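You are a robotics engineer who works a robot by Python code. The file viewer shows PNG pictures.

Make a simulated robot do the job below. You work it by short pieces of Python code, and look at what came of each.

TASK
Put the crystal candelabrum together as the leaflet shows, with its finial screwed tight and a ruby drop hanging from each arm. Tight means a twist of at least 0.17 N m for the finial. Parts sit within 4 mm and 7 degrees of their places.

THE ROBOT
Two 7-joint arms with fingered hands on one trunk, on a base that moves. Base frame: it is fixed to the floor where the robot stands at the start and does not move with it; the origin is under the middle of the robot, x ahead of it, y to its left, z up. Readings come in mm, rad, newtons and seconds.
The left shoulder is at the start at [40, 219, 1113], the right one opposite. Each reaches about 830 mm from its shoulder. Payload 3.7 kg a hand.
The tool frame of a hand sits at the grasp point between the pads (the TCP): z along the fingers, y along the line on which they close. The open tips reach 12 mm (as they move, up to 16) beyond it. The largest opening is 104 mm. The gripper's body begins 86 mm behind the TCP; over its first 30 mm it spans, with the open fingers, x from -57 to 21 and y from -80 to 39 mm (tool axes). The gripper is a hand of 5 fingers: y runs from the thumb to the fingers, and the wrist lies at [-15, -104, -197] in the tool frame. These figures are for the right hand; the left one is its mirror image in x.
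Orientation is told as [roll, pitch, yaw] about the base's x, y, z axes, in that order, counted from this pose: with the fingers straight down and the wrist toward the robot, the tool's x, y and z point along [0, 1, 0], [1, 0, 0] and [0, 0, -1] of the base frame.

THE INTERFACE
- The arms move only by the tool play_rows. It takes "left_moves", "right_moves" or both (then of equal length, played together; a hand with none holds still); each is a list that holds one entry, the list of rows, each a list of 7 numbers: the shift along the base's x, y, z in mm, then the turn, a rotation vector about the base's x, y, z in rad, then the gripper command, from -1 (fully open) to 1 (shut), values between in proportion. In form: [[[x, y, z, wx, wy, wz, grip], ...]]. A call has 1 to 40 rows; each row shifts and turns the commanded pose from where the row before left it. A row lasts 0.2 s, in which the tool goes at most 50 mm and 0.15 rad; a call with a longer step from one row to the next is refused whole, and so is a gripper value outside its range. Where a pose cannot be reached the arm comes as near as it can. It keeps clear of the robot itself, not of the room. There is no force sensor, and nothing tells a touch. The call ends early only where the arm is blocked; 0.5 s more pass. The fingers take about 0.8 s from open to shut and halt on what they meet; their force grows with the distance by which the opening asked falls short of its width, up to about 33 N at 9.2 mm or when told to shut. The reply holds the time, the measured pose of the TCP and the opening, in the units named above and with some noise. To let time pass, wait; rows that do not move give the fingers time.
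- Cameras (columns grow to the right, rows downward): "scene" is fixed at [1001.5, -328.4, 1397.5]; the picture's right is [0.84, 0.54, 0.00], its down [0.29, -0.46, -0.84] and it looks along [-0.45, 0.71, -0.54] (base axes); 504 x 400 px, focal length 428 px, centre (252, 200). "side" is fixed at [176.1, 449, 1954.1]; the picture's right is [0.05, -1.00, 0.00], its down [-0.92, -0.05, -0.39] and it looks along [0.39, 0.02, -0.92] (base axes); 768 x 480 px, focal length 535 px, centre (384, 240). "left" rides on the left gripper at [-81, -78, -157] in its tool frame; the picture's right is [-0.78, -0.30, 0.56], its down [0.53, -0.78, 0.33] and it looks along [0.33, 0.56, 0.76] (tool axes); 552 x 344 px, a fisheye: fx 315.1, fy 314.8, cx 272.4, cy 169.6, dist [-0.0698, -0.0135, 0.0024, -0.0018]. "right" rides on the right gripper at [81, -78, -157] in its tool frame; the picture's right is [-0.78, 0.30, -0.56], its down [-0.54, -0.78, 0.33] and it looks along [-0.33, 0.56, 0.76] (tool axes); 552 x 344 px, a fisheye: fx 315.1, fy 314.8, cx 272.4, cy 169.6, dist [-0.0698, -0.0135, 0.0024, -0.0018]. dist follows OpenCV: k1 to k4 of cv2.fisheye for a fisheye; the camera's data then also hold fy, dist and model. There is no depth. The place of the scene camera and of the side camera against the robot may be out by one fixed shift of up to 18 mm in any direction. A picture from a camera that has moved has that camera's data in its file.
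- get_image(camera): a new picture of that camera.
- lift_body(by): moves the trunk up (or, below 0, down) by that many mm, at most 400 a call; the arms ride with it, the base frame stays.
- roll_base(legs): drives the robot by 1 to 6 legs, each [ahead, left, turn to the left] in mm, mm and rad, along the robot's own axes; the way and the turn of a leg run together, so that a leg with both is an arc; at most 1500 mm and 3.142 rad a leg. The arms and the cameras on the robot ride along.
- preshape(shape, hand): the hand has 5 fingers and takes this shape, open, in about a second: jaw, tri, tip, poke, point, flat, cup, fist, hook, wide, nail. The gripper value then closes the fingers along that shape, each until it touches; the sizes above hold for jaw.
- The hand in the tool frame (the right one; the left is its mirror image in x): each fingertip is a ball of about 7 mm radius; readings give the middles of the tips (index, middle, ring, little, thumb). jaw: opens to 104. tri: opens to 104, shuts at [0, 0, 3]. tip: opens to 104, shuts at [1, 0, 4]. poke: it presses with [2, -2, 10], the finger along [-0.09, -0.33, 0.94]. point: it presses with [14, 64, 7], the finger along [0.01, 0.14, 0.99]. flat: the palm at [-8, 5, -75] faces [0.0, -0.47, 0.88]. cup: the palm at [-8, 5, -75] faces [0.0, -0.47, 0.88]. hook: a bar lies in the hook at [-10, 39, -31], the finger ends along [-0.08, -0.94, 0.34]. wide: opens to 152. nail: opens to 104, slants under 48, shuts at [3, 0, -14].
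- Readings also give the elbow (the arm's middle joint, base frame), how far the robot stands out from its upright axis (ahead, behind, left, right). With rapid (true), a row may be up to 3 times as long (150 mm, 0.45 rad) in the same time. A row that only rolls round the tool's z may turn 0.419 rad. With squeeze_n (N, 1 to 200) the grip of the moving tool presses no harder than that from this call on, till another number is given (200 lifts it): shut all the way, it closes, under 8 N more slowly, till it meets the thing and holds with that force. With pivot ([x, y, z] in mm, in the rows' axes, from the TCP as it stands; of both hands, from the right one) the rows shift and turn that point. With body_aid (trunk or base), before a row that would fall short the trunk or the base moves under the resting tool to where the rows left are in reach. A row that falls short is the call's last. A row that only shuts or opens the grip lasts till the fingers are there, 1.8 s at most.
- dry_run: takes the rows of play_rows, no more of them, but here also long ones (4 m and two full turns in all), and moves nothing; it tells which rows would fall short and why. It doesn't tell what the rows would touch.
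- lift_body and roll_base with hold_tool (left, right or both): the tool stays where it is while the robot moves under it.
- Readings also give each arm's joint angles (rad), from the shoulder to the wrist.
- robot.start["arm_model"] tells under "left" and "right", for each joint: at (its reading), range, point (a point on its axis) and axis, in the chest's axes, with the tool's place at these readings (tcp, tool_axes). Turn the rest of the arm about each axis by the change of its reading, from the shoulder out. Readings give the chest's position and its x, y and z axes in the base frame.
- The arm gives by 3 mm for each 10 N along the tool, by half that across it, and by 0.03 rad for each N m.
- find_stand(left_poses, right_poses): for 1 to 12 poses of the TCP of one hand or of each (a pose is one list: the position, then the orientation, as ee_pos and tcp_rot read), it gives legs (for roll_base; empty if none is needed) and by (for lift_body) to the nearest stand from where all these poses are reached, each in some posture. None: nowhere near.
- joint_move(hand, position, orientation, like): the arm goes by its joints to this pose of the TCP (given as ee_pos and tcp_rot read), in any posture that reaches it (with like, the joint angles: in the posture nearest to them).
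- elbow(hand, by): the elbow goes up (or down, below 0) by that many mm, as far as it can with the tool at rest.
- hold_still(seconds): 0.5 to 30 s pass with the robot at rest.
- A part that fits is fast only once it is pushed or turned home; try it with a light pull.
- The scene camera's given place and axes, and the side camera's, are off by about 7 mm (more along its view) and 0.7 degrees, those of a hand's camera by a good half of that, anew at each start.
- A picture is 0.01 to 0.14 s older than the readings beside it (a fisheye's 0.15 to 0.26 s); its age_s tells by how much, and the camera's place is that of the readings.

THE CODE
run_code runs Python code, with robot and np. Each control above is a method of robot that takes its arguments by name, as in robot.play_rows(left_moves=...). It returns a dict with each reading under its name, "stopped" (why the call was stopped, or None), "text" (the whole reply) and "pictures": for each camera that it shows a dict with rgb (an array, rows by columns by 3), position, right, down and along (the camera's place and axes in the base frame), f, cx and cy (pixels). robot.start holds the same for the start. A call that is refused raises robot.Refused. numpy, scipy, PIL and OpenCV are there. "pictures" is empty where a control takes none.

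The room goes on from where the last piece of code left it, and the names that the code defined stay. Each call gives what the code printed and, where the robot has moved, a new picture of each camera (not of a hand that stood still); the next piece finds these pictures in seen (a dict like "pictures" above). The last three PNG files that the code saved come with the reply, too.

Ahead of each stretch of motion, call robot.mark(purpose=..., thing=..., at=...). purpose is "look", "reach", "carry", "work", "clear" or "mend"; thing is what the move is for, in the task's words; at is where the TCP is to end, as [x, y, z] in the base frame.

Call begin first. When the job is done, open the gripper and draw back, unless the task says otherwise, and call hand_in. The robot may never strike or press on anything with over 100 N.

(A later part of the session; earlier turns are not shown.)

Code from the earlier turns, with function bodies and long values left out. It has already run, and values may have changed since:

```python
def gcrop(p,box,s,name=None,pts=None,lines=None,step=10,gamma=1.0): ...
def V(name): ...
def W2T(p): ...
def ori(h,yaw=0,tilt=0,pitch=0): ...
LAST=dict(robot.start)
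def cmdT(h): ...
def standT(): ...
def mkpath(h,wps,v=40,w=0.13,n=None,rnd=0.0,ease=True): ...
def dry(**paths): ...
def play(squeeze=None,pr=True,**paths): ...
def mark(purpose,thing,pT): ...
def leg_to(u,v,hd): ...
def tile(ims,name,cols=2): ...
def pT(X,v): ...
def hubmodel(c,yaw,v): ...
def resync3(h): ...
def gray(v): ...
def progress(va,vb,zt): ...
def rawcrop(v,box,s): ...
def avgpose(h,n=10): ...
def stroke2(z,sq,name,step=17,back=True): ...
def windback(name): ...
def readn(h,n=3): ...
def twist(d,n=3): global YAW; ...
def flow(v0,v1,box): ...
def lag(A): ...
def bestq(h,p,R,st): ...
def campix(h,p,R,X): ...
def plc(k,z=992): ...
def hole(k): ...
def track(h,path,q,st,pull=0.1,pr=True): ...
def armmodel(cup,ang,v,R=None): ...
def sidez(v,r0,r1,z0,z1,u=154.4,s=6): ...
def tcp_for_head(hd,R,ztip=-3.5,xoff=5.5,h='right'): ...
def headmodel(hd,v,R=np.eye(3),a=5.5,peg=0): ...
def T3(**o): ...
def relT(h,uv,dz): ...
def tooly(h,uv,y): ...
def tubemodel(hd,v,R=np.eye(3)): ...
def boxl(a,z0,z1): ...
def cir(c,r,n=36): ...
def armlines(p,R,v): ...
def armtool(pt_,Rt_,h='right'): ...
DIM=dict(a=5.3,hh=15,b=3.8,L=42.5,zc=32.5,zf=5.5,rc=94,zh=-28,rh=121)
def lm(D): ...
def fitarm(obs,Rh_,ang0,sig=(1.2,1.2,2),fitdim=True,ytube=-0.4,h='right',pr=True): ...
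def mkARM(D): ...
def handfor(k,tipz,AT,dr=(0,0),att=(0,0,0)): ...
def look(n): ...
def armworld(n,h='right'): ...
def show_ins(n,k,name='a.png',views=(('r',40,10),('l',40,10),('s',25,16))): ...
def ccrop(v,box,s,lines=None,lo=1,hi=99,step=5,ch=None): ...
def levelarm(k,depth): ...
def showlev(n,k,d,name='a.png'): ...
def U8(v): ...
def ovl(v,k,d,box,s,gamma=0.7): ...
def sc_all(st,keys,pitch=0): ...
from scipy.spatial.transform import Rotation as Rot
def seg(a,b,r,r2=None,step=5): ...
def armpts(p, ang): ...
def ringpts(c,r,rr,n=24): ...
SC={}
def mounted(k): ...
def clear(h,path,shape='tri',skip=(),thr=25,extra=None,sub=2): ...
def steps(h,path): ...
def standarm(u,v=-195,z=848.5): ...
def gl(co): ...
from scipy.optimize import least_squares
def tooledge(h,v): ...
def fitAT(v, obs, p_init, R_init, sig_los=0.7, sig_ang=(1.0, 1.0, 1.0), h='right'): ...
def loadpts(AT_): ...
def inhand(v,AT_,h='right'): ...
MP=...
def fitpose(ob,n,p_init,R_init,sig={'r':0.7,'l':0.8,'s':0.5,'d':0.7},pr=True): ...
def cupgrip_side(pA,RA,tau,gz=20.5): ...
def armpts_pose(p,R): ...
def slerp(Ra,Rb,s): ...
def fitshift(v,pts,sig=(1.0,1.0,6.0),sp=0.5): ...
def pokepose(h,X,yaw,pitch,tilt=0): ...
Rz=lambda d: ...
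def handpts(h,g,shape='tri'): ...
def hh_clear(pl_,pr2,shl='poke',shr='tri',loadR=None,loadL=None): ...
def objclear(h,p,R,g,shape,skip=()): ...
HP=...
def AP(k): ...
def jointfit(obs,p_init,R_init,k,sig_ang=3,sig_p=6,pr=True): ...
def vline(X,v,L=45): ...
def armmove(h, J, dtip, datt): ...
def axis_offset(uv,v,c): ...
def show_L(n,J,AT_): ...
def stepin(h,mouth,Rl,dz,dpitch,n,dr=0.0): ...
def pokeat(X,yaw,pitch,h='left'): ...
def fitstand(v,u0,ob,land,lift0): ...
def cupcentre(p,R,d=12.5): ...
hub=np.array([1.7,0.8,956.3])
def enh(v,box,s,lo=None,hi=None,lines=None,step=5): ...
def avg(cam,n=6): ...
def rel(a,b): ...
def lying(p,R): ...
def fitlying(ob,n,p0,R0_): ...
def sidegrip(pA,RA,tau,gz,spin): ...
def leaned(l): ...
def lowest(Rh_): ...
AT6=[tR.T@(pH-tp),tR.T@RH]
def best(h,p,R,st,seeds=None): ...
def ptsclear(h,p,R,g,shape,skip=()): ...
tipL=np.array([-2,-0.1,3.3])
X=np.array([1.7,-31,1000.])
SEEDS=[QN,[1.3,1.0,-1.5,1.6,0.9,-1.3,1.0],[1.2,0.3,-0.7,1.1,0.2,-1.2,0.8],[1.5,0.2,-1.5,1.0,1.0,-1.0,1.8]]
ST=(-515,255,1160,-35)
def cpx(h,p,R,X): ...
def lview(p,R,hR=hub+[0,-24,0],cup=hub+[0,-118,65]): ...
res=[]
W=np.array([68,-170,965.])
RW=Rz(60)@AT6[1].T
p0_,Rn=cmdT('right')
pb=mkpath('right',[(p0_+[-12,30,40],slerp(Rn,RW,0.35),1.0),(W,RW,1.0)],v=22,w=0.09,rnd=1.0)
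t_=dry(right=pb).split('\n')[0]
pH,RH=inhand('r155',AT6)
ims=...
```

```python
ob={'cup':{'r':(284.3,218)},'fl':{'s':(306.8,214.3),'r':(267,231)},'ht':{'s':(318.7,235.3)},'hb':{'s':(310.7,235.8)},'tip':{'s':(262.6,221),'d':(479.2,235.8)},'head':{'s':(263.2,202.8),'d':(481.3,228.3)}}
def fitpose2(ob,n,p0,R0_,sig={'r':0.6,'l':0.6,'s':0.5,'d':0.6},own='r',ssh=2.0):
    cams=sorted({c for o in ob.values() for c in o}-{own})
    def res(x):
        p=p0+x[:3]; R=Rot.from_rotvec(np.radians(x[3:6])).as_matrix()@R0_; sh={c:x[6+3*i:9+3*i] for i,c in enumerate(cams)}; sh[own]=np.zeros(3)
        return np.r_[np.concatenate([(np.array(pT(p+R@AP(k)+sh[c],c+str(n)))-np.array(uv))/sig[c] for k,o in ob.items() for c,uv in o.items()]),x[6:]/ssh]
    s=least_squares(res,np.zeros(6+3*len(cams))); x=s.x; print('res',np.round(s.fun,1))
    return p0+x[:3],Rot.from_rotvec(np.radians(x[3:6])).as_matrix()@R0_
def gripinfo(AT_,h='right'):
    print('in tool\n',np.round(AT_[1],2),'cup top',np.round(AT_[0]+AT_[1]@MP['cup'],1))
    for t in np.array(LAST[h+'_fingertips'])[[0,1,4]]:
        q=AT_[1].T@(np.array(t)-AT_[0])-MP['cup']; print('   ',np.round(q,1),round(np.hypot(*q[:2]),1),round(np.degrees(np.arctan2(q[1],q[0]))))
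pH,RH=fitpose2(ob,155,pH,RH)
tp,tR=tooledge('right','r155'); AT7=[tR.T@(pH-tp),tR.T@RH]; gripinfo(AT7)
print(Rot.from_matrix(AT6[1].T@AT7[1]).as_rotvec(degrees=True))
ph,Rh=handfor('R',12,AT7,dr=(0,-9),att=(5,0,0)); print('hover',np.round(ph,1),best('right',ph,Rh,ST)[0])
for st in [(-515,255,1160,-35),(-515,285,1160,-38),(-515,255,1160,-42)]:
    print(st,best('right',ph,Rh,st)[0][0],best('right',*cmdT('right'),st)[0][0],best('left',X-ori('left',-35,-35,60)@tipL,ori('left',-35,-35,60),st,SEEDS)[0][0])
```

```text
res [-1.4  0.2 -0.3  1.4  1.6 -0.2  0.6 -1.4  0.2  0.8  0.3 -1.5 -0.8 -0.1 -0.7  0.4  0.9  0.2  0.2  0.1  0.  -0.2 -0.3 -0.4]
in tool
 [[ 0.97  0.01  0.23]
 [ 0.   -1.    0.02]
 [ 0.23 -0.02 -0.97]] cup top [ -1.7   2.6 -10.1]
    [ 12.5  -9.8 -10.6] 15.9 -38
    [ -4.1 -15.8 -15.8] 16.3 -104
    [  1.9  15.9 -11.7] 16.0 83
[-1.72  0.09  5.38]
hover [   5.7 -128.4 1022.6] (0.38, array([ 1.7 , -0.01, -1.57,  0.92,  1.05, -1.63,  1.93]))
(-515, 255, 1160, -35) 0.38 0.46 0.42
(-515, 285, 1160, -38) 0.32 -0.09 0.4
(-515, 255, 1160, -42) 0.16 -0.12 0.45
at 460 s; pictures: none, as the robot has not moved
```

```python
u0,v0,z0,h0=standT(); el=W2T(LAST['left_elbow']); eb=Rz(-h0)@(el-[u0,v0,0]); 
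ds=[]
for f in np.linspace(0,1,6):
    e=Rz(h0+(ST[3]-h0)*f)@eb+[u0+(ST[0]-u0)*f,v0+(ST[1]-v0)*f,0]; ds.append(round(float(np.linalg.norm(SC['leaflet'][:,:3]-e,axis=1).min())))
print(np.round(el),np.round(e),ds)
if min(ds)>110:
    mark('carry','arm',cmdT('right')[0])
    r=robot.roll_base(legs=[leg_to(ST[0],ST[1],ST[3])],hold_tool='right'); LAST.update(r); print(r['stopped'],r['time'],standT())
    resync3('left'); resync3('right')
    print(np.round(cmdT('right')[0],1),np.round(cmdT('left')[0],1),LAST['right_fingertips'],LAST['right_joint angles'])
    look(156); print(flow('r155','r156',(262,197,303,238)),flow('r155','r156',(215,300,255,340)))
    gcrop(V('r156'),(180,160,340,344),5,'a.png',gamma=0.8)
```

```text
[-243.  581. 1264.] [ -90.  548. 1264.] [423, 393, 370, 353, 343, 338]
None 465.3 (np.float64(-516.3540337865386), np.float64(252.02283982284283), np.float64(1156.8), np.float64(-34.168395178684754))
[  70.  -162.   964.5] [ -17.4  156.8 1060.1] [[7.9, 12.3, 3.3], [-9.5, 18.1, 4.6], [-25.0, -3.6, -65.7], [-37.5, -5.1, -70.0], [-2.5, -13.5, 1.5]] [1.457, 0.07, -1.244, 0.637, 1.182, -0.941, 0.443]
(array([-0.05,  0.12], dtype=float32), 0.949) None
at 465 s; pictures: scene, right, left, side, a.png
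```

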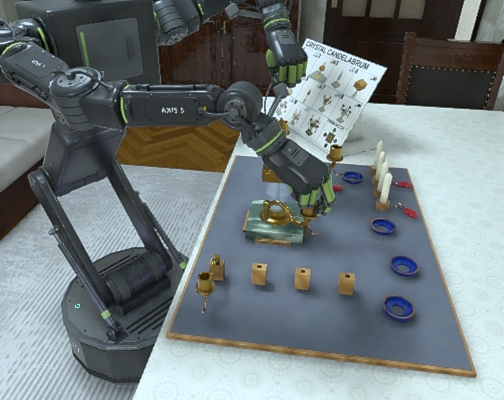

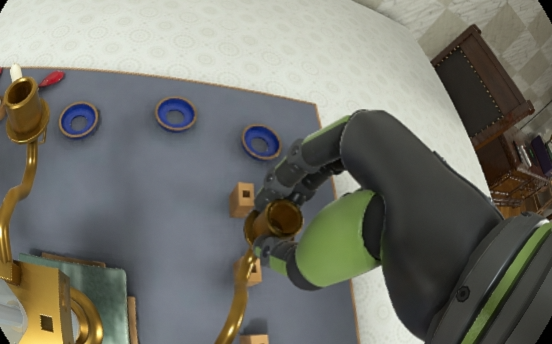

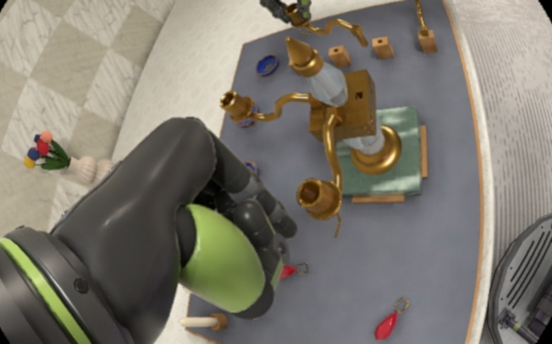

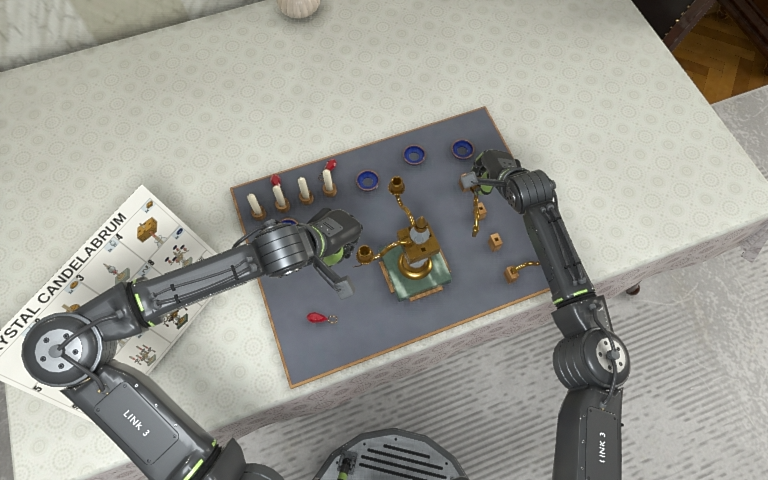

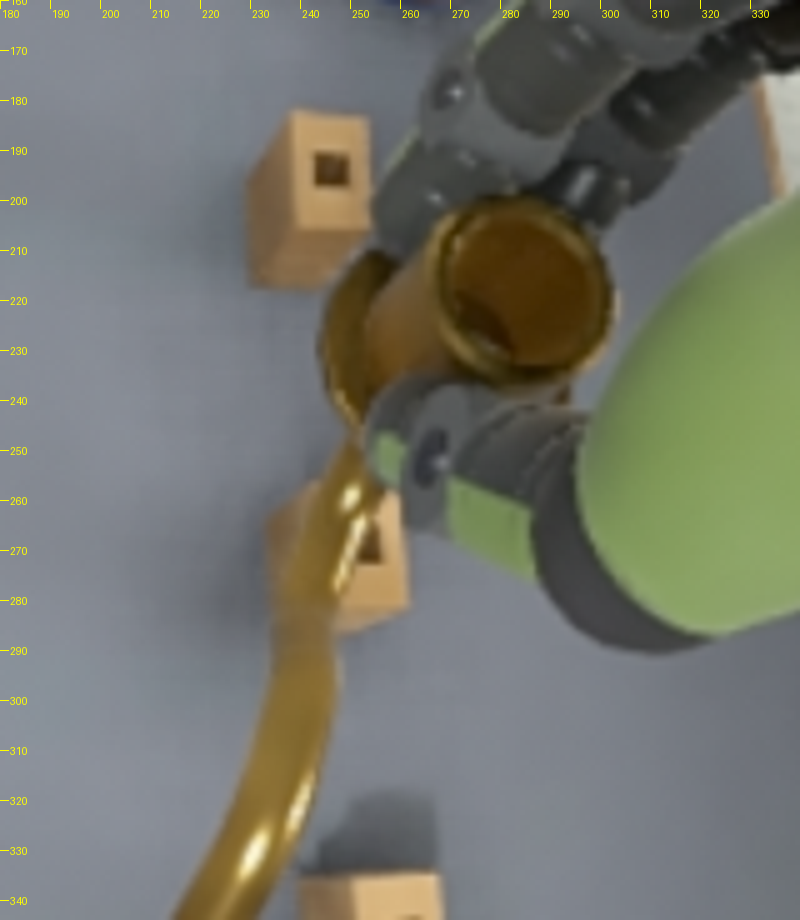

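```python
def turnAT(AT_,rv_arm,piv=np.array([0,-DIM['rc'],19.])):
    dR=Rot.from_rotvec(np.radians(rv_arm)).as_matrix(); return [AT_[0]+AT_[1]@(piv-dR@piv),AT_[1]@dR]
AT8=turnAT(AT7,[0,0,-2.0])
ph,Rh=handfor('R',13,AT8,dr=(0,-11),att=(5,0,0))
p0_,Rn=cmdT('right'); l0,Rl0=cmdT('left')
RB=ori('left',-48,0,65); pB=np.array([-52,45,1028.])-RB@tipL
print(lview(pB,RB))
pb=mkpath('right',[(np.array([38,-165,1010.]),slerp(Rn,Rh,0.45),1.0),(ph+[0,-12,5],slerp(Rn,Rh,0.95),1.0),(ph,Rh,1.0)],v=18,w=0.09,rnd=1.0)
pa=mkpath('left',[(np.array([-55,115,1065.]),slerp(Rl0,RB,0.4),-1),(pB,RB,-1)],n=len(pb),rnd=1.0)
clear('right',pb,extra=loadpts(AT8),thr=30); clear('left',pa,'poke',thr=45)
hc=hh_clear(pa,[(p,R,0.7) for p,R,g in pb],loadR=loadpts(AT8)); t_=dry(left=pa,right=pb).split('\n')[0]; print(hc,t_,steps('left',pa),steps('right',pb))
```

```text
([-230.0, 125.0, 1025.0], 'az', 33, 'el', 14, 'dist', 283, 'px', [360, 273], [336, 231], [387, 170])
right 15 rows; close: {'finial': (21.2, 'load', 15), 'crystal': (13.5, 'load', 15), 'hub': (14.8, 'load', 15)}
left 15 rows; close: {}
(85.0, 'index', 'load', 14) every row is in reach (10.8, 0.088) (9.6, 0.087)
at 465 s; pictures: scene, side
```

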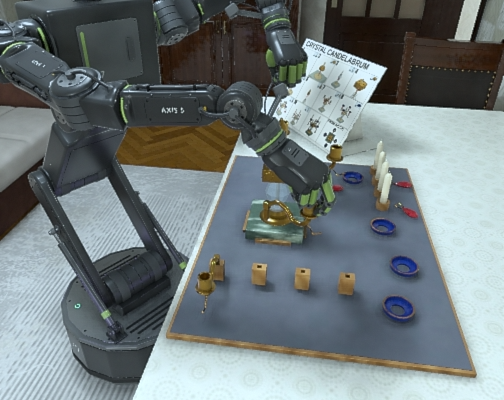

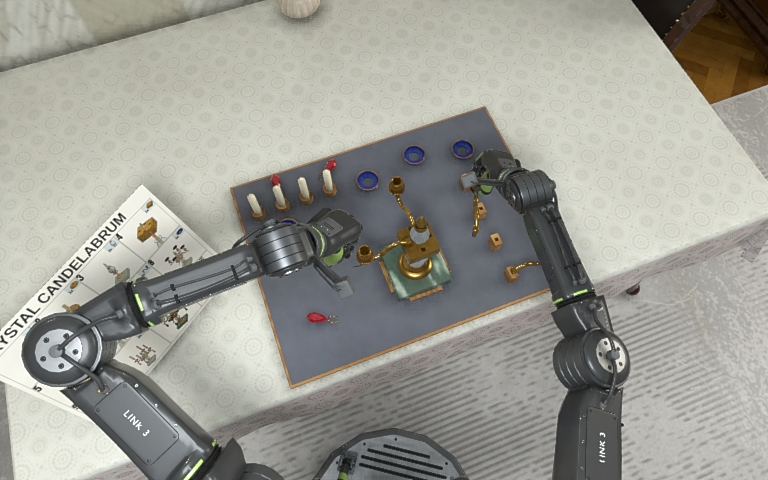

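```python
pH,RH=inhand('r156',AT8)
ims=[gcrop(V('l156'),(280,10,400,150),6,gamma=0.7,lines=hubmodel(hub,0,'l156')+armlines(pH,RH,'l156')),gcrop(V('r156'),(0,230,140,344),6,gamma=0.7,lines=hubmodel(hub,0,'r156')),gcrop(V('s156'),(255,180,345,255),9,gamma=0.7,lines=armlines(pH,RH,'s156')),gcrop(V('d156'),(455,170,515,245),10,gamma=0.7,lines=armlines(pH,RH,'d156'))]
tile(ims,'a.png',2)
```

```text
at 465 s; pictures: a.png
```

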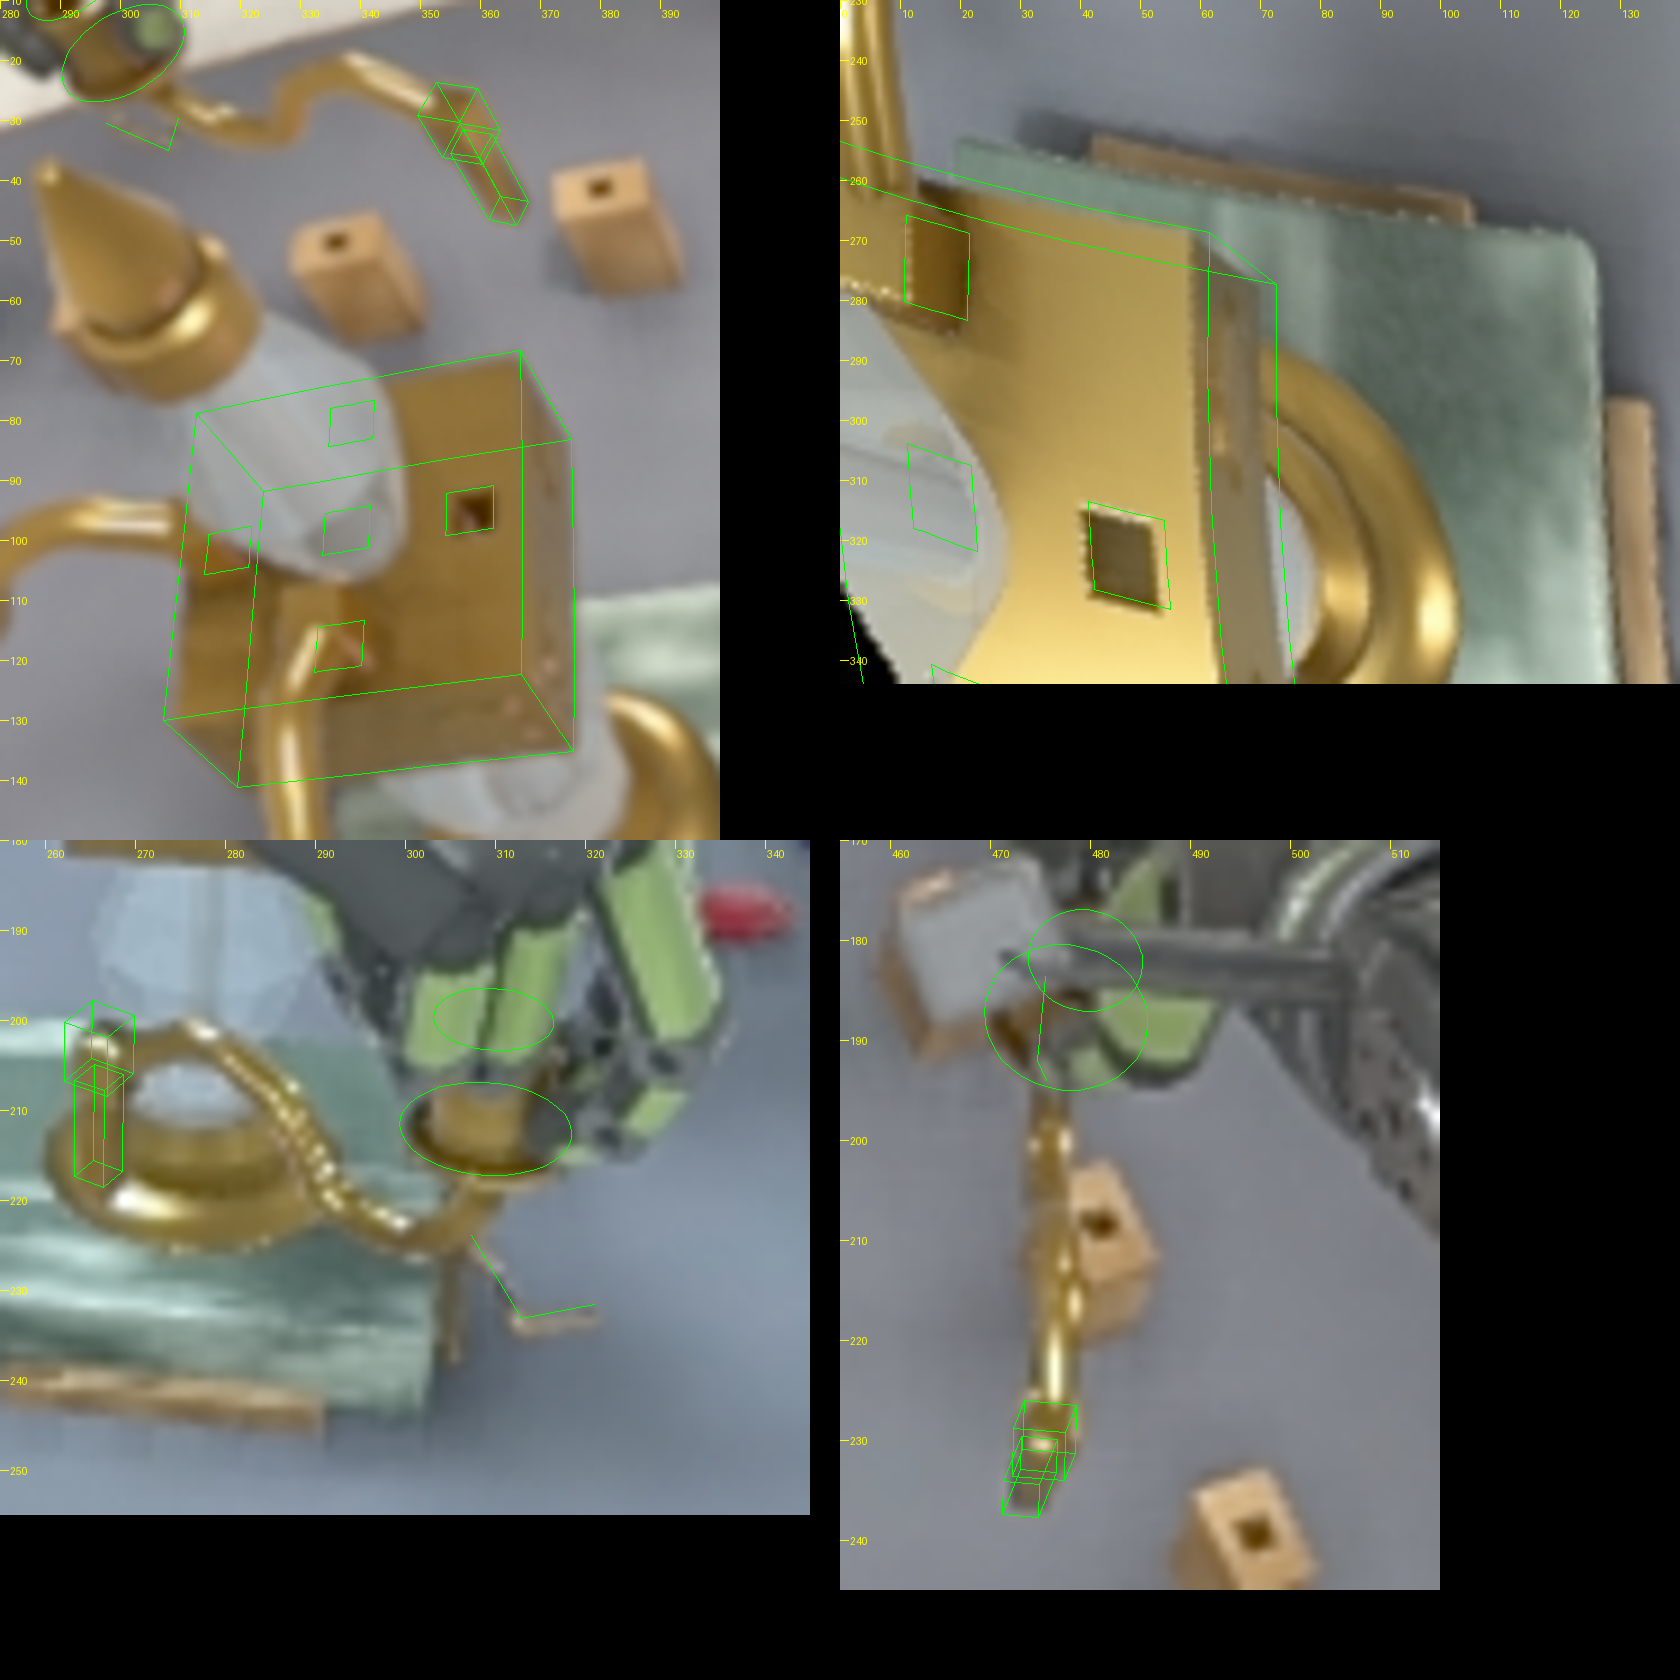

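```python
mark('carry','arm',ph)
play(left=pa+[pa[-1]],right=pb+[pb[-1]]); look(157); print(LAST['right_fingertips'])
print(flow('r156','r157',(262,197,303,238)),flow('r156','r157',(215,300,255,340)))
pH,RH=inhand('r157',AT8)
ims=[gcrop(V('l157'),(300,130,430,310),5.5,gamma=0.7,lines=hubmodel(hub,0,'l157')+armlines(pH,RH,'l157')),gcrop(V('l157'),(300,130,430,310),5.5,gamma=0.7),gcrop(V('r157'),(130,200,310,344),5,gamma=0.7,lines=hubmodel(hub,0,'r157')+armlines(pH,RH,'r157'))]
tile(ims,'a.png',3)
```

```text
t=469.4 left T [ -51.15   49.7  1028.7 ] d [ 1.34  1.18 -0.79] drot [-0.04  0.16 -0.17] w 0.0 q [ 1.48  0.8  -2.05  2.29 -0.71 -1.43  1.97] elb [ -51.  457. 1121.] chest 1158.5
t=469.4 right T [   5.   -131.52 1023.  ] d [-0.63 -1.29 -0.57] drot [-0.05  0.16 -0.22] w 15.5 q [ 1.58  0.02 -1.34  0.97  0.82 -1.71  1.85] elb [-338. -119. 1160.] chest 1158.5
[[7.9, 12.3, 3.3], [-9.5, 18.1, 4.6], [-25.0, -3.6, -65.7], [-37.5, -5.1, -70.0], [-2.5, -13.5, 1.5]]
(array([0.73, 0.22], dtype=float32), 0.713) (array([ 2.93, -0.89], dtype=float32), 0.392)
at 469 s; pictures: scene, right, left, side
```

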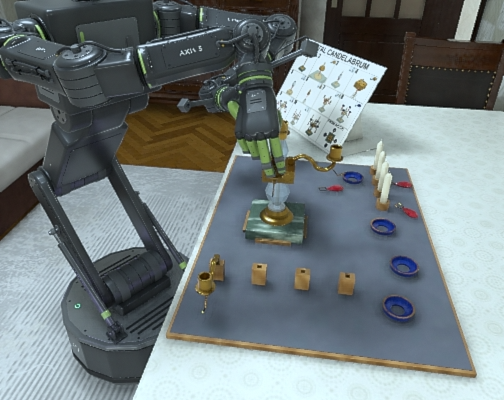

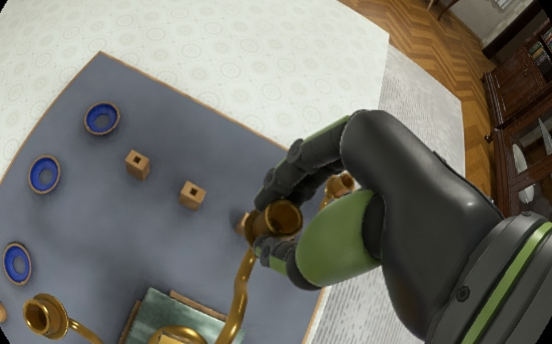

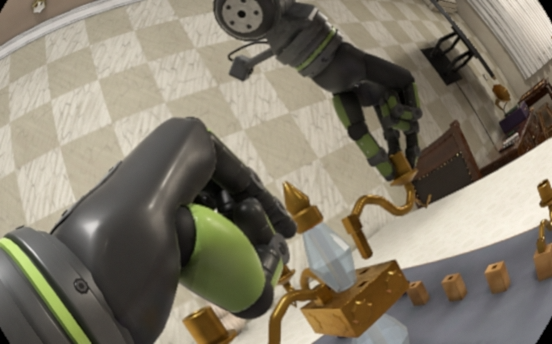

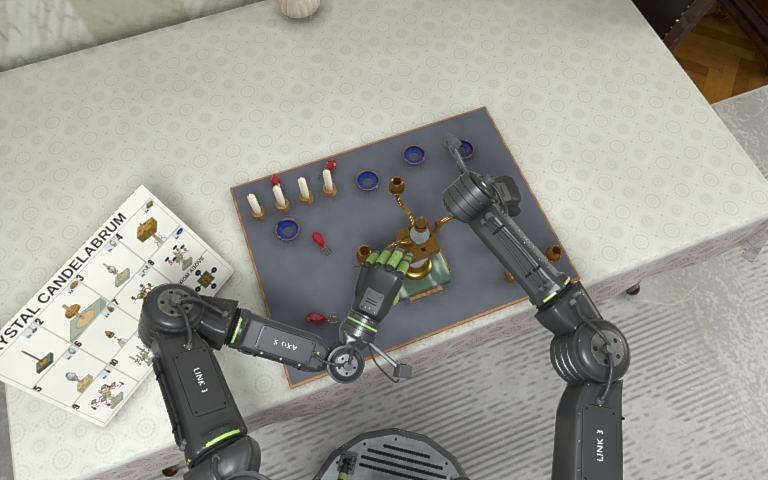

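```python
ims=[gcrop(V('l157'),(295,200,415,340),7,gamma=0.7,lines=hubmodel(hub,0,'l157')+armlines(pH,RH,'l157')),gcrop(V('l157'),(295,200,415,340),7,gamma=0.7)]
tile(ims,'e.png',2)
ims=[gcrop(V('l157'),(370,140,450,220),8,gamma=0.7,lines=armlines(pH,RH,'l157')),gcrop(V('d157'),(412,205,462,255),14,gamma=0.7,lines=armlines(pH,RH,'d157')),gcrop(V('r157'),(140,290,250,344),7,gamma=0.7,lines=hubmodel(hub,0,'r157')+armlines(pH,RH,'r157')),gcrop(V('s157'),(255,150,305,205),11,gamma=0.7,lines=armlines(pH,RH,'s157'))]
tile(ims,'f.png',2)
```

```text
at 469 s; pictures: e.png, f.png
```

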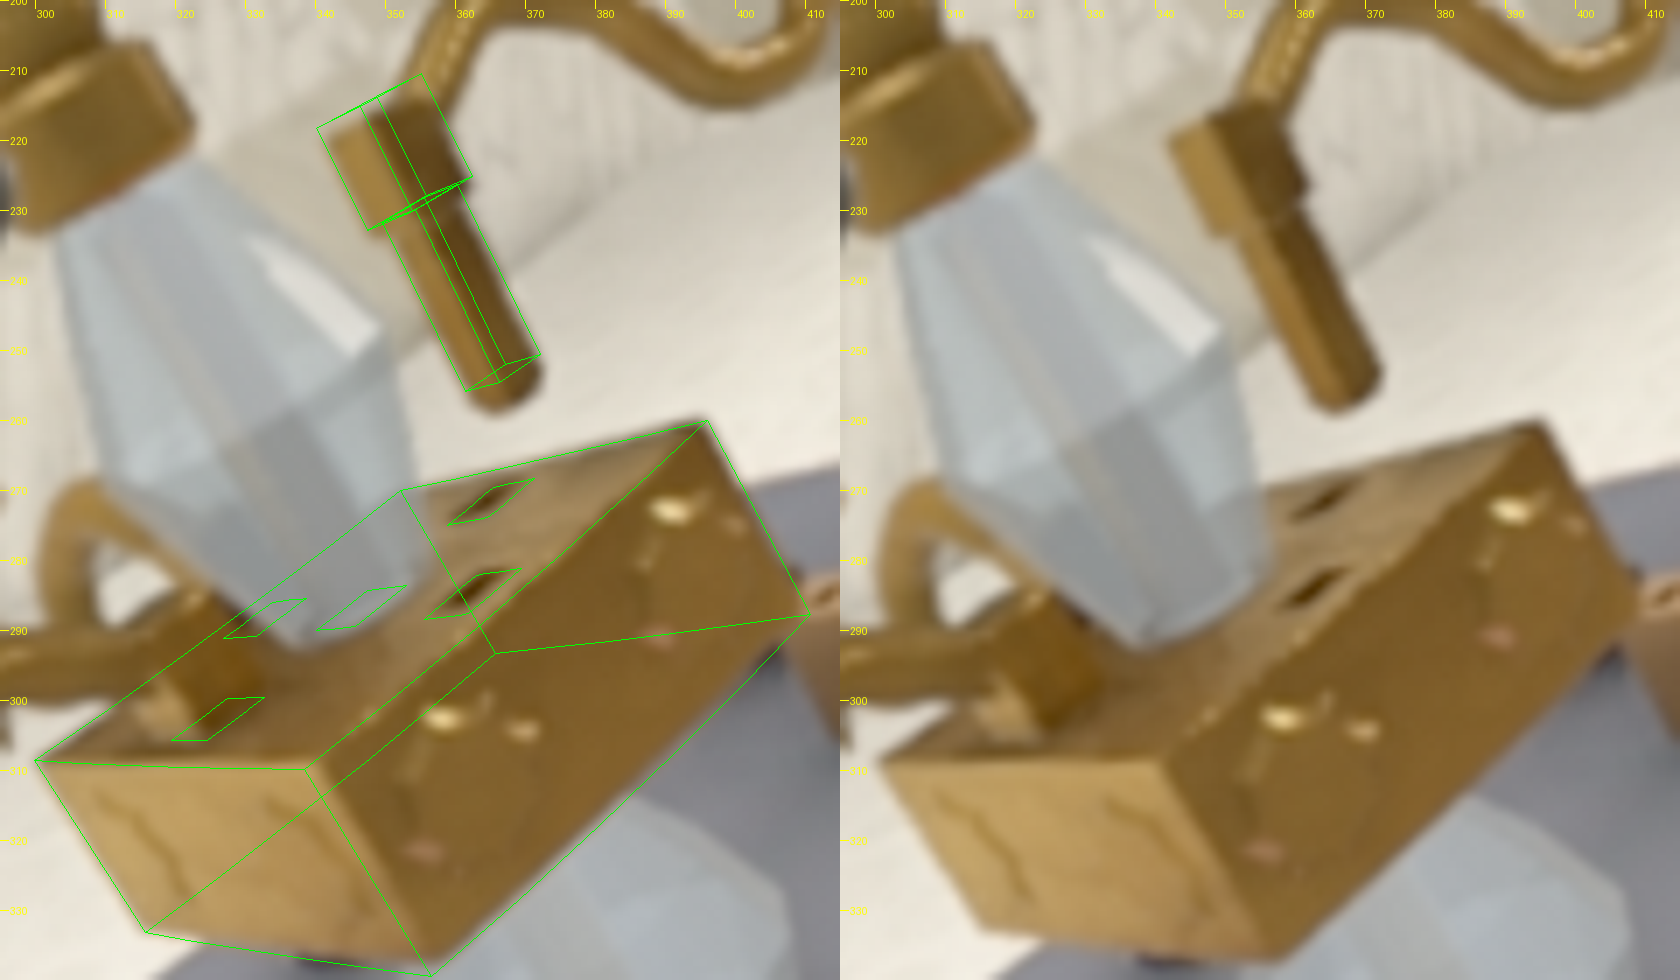

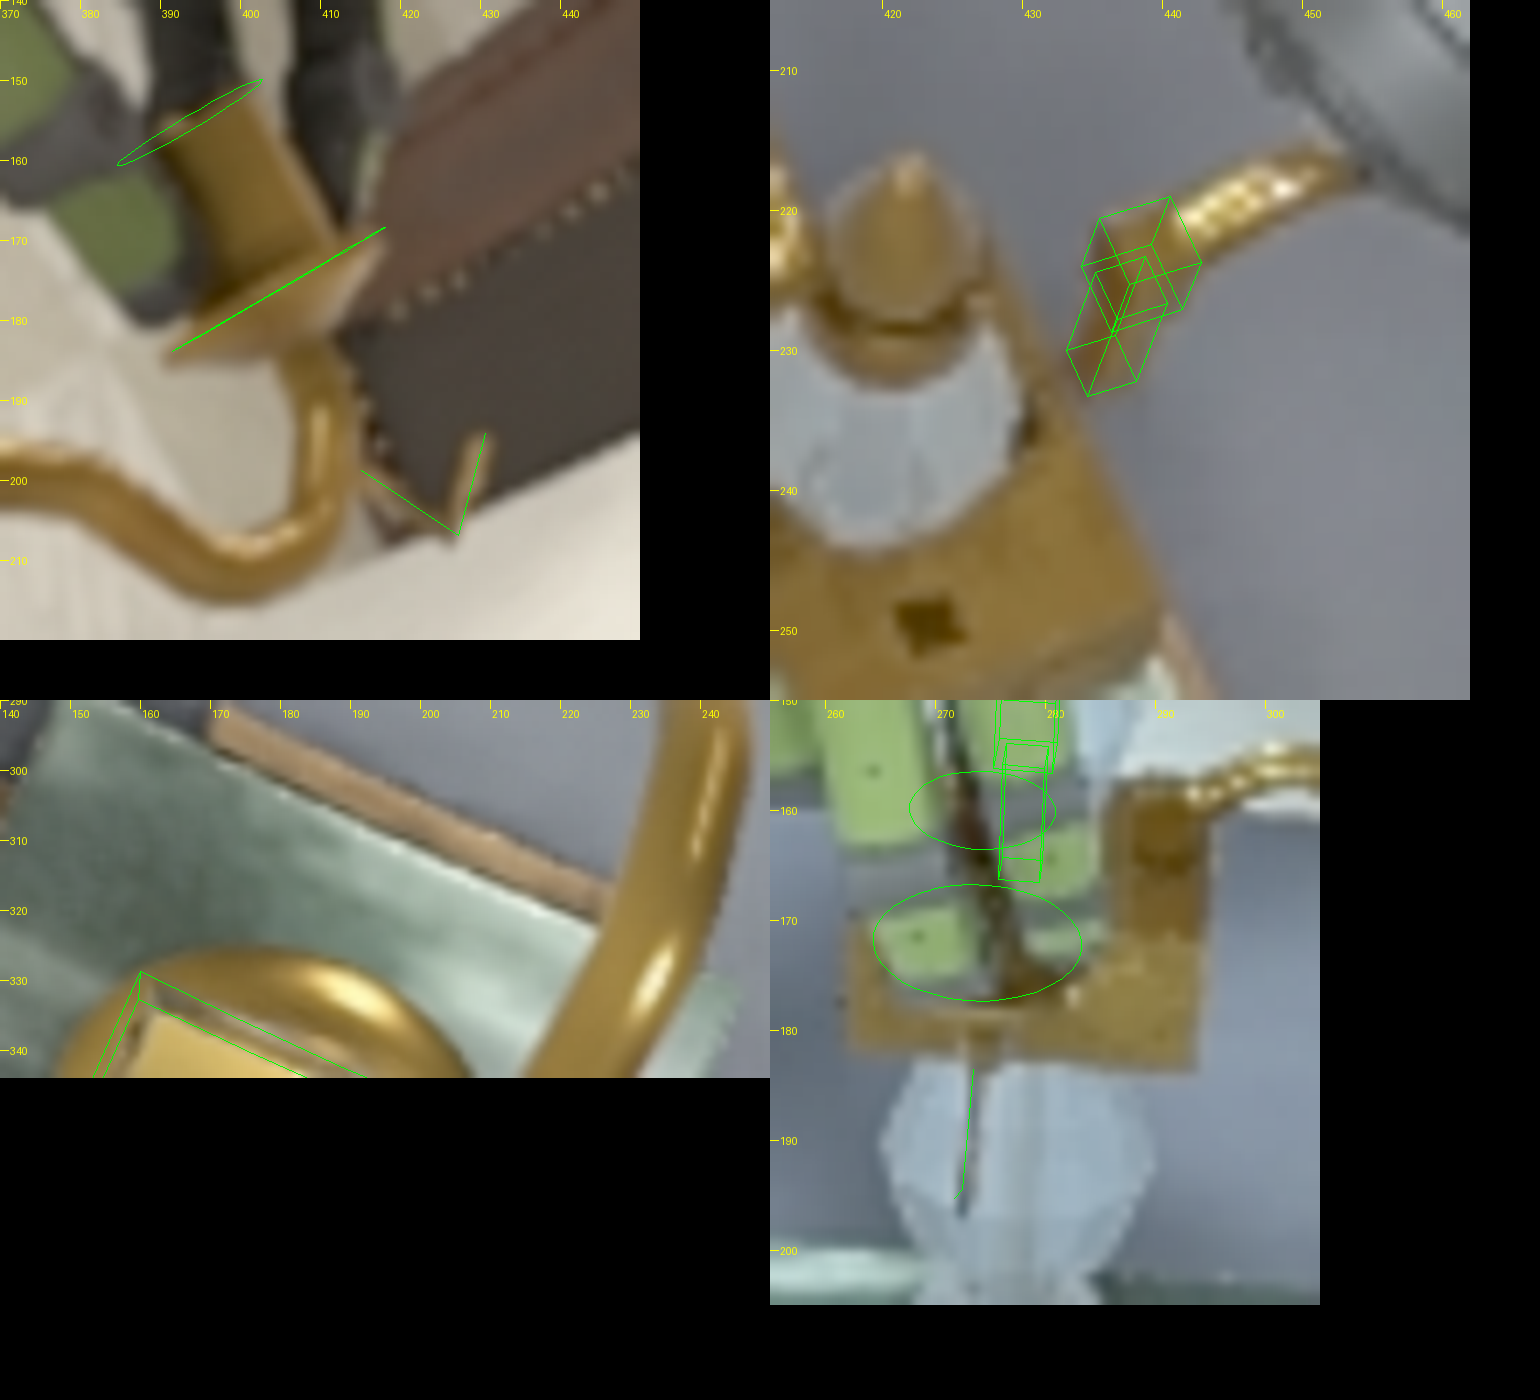

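```python
MP['h0']=np.array([0,0,-1.2]); MP['h1']=np.array([0,0,-15.3]); MP['te']=np.array([0,0,-42.9])
HP['bFL']=(34,34,-30)
SIDE={'hN':(423.3,249.5,0.4),'cNR':(440,249),'cFL':(397,231)}
obs={'l157':{'h0':(349,216.7,0.5),'h1':(354.9,230.3,0.5),'tip':(367.15,254.4,0.4),'cup':(393.5,155.3,1.2),'fl':(404.3,176.4,0.6),'ht':(430.4,194.3,0.8),'hb':(426.6,207.2,1.0),
             'hR':(365,271.7,0.4),'hN':(363,284,0.4),'cNR':(395.3,259.8,0.9),'cNL':(340.7,308.6,1.2),'cFL':(300.3,308.7,0.9),'bNL':(357.8,337.3,1.5),'bNR':(409.5,287,1.2)},
     'd157':dict(SIDE,h0=(438.9,222.9,0.5),tip=(435.8,231,0.6)),
     's157':{'bNR':(261.8,181.8),'cFR':(294.5,172,0.8),'fl':(274,173,0.8),'ht':(272.5,196.5,0.7)},
     'r157':{'cup':(284.9,218.2,1.0),'cFR':(162,333.5,1.0)}}
J=jointfit(obs,pH,RH,'R'); J['n']=157
v='l157'
ims=[gcrop(V(v),(330,140,440,290),7,gamma=0.7,lines=hubmodel(hub+J['sh'][v],0,v)+armlines(J['p']+J['sh'][v],J['R'],v))]
tile(ims,'a.png',1)
```

```text
res [-0.5  0.2  1.2  0.2 -0.1 -0.8  0.1  0.5  0.5  0.5 -0.4  0.   0.2 -0.  -0.2 -0.6 -0.4  0.5  0.7 -0.4 -1.1  0.3 -0.2 -0.2 -0.2  0.8  0.9  0.1  0.2  0.8  1.3 -1.   0.   0.2 -0.6 -0.6 -0.7  0.1 -0.4  0.5 -0.4  0.2  0.6
 -0.3  0.1 -0.6  0.3  0.2 -0.7 -0.3]
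hub yaw 0.76 cam shifts {'l157': array([ 0.9, -0.8, -0. ]), 'd157': array([-0.3,  0.7, -0.4]), 's157': array([ 0.5, -0.5, -0.7]), 'r157': array([-1.7, -0.6, -0.2])}
tip-hole [  1.03 -12.21  11.59] att (cup down+, roll, yaw) [ 4.32 -0.51 -0.83] sd [0.73 0.53 0.41 0.28 0.8  0.43]
at 469 s; pictures: a.png
```

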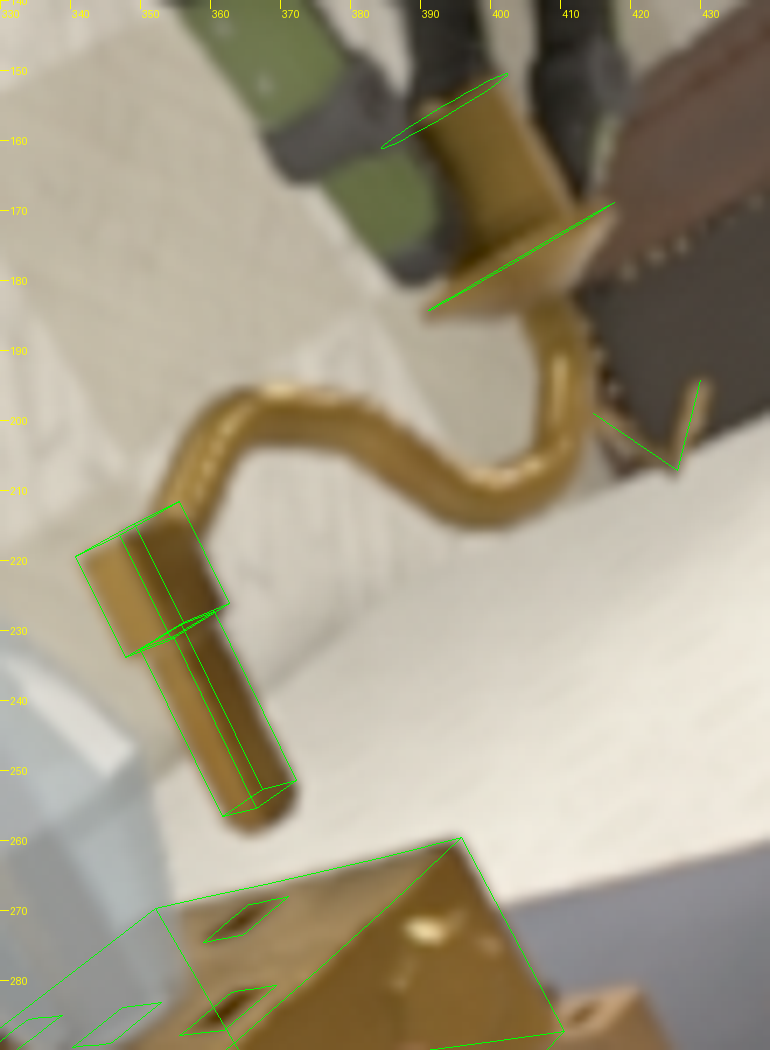

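```python
tp,tR=tooledge('right','r157'); AT9=[tR.T@(J['p']+J['sh']['r157']-tp),tR.T@J['R']]; J9=J
p1,R1=armmove('right',J,np.array([-1.0,11.7,-6.5]),(-0.5,0.3,0.6))
mark('carry','arm',p1)
pb=mkpath('right',[(p1,R1,1.0)],n=5)
play(right=pb+[pb[-1]]); look(158); print(LAST['right_fingertips'])
print(flow('r157','r158',(262,197,303,238)),flow('r157','r158',(215,300,255,340)))
def showR(n,AT_,J_,l0,name='e.png',box=(325,205,405,295)):
    l='l%d'%n; pH,RH=inhand('r%d'%n,AT_); pH=pH-J_['sh']['r%d'%J_['n']]
    print('by readings: tip-hole',np.round(pH+RH@MP['tip']-J_['hole'],1),{k:np.round(pT(pH+J_['sh'][l0]+RH@MP[k],l),1) for k in ('h0','h1','tip','fl','ht')})
    ims=[gcrop(V(l),box,11,gamma=0.7,step=5,lines=hubmodel(hub+J_['sh'][l0],0.6,l)+armlines(pH+J_['sh'][l0],RH,l)),gcrop(V(l),box,11,gamma=0.7,step=5)]
    tile(ims,name,2); return pH,RH
pH,RH=showR(158,AT9,J9,'l157')
print(flow('l157','l158',(345,275,410,335)))
ims=[gcrop(V('l158'),(370,140,450,220),8,gamma=0.7,lines=armlines(pH+J9['sh']['l157'],RH,'l158')),gcrop(V('d158'),(412,205,462,255),14,gamma=0.7,lines=armlines(pH+J9['sh']['d157'],RH,'d158'))]
tile(ims,'f.png',2)
```

```text
t=470.7 right T [   6.39 -118.41 1016.7 ] d [ 0.48 -0.42 -1.17] drot [-0.17 -0.16 -0.25] w 15.2 q [ 1.57  0.01 -1.37  1.    0.83 -1.72  1.89] elb [-339. -116. 1158.] chest 1160.6
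[[8.5, 12.4, 3.6], [-8.7, 18.3, 3.8], [-25.0, -3.6, -65.7], [-37.5, -5.1, -70.0], [-1.8, -14.1, 2.5]]
(array([-0.86,  0.24], dtype=float32), 0.896) (array([-0.15, -1.1 ], dtype=float32), 0.719)
by readings: tip-hole [ 0.8 -0.3  5.2] {'h0': array([343.1, 229.3]), 'h1': array([350., 243.]), 'tip': array([361.9, 266.9]), 'fl': array([400.9, 185.8]), 'ht': array([427. , 203.1])}
(array([-0.03,  0.16], dtype=float32), 0.988)
at 471 s; pictures: scene, right, side, e.png, f.png
```

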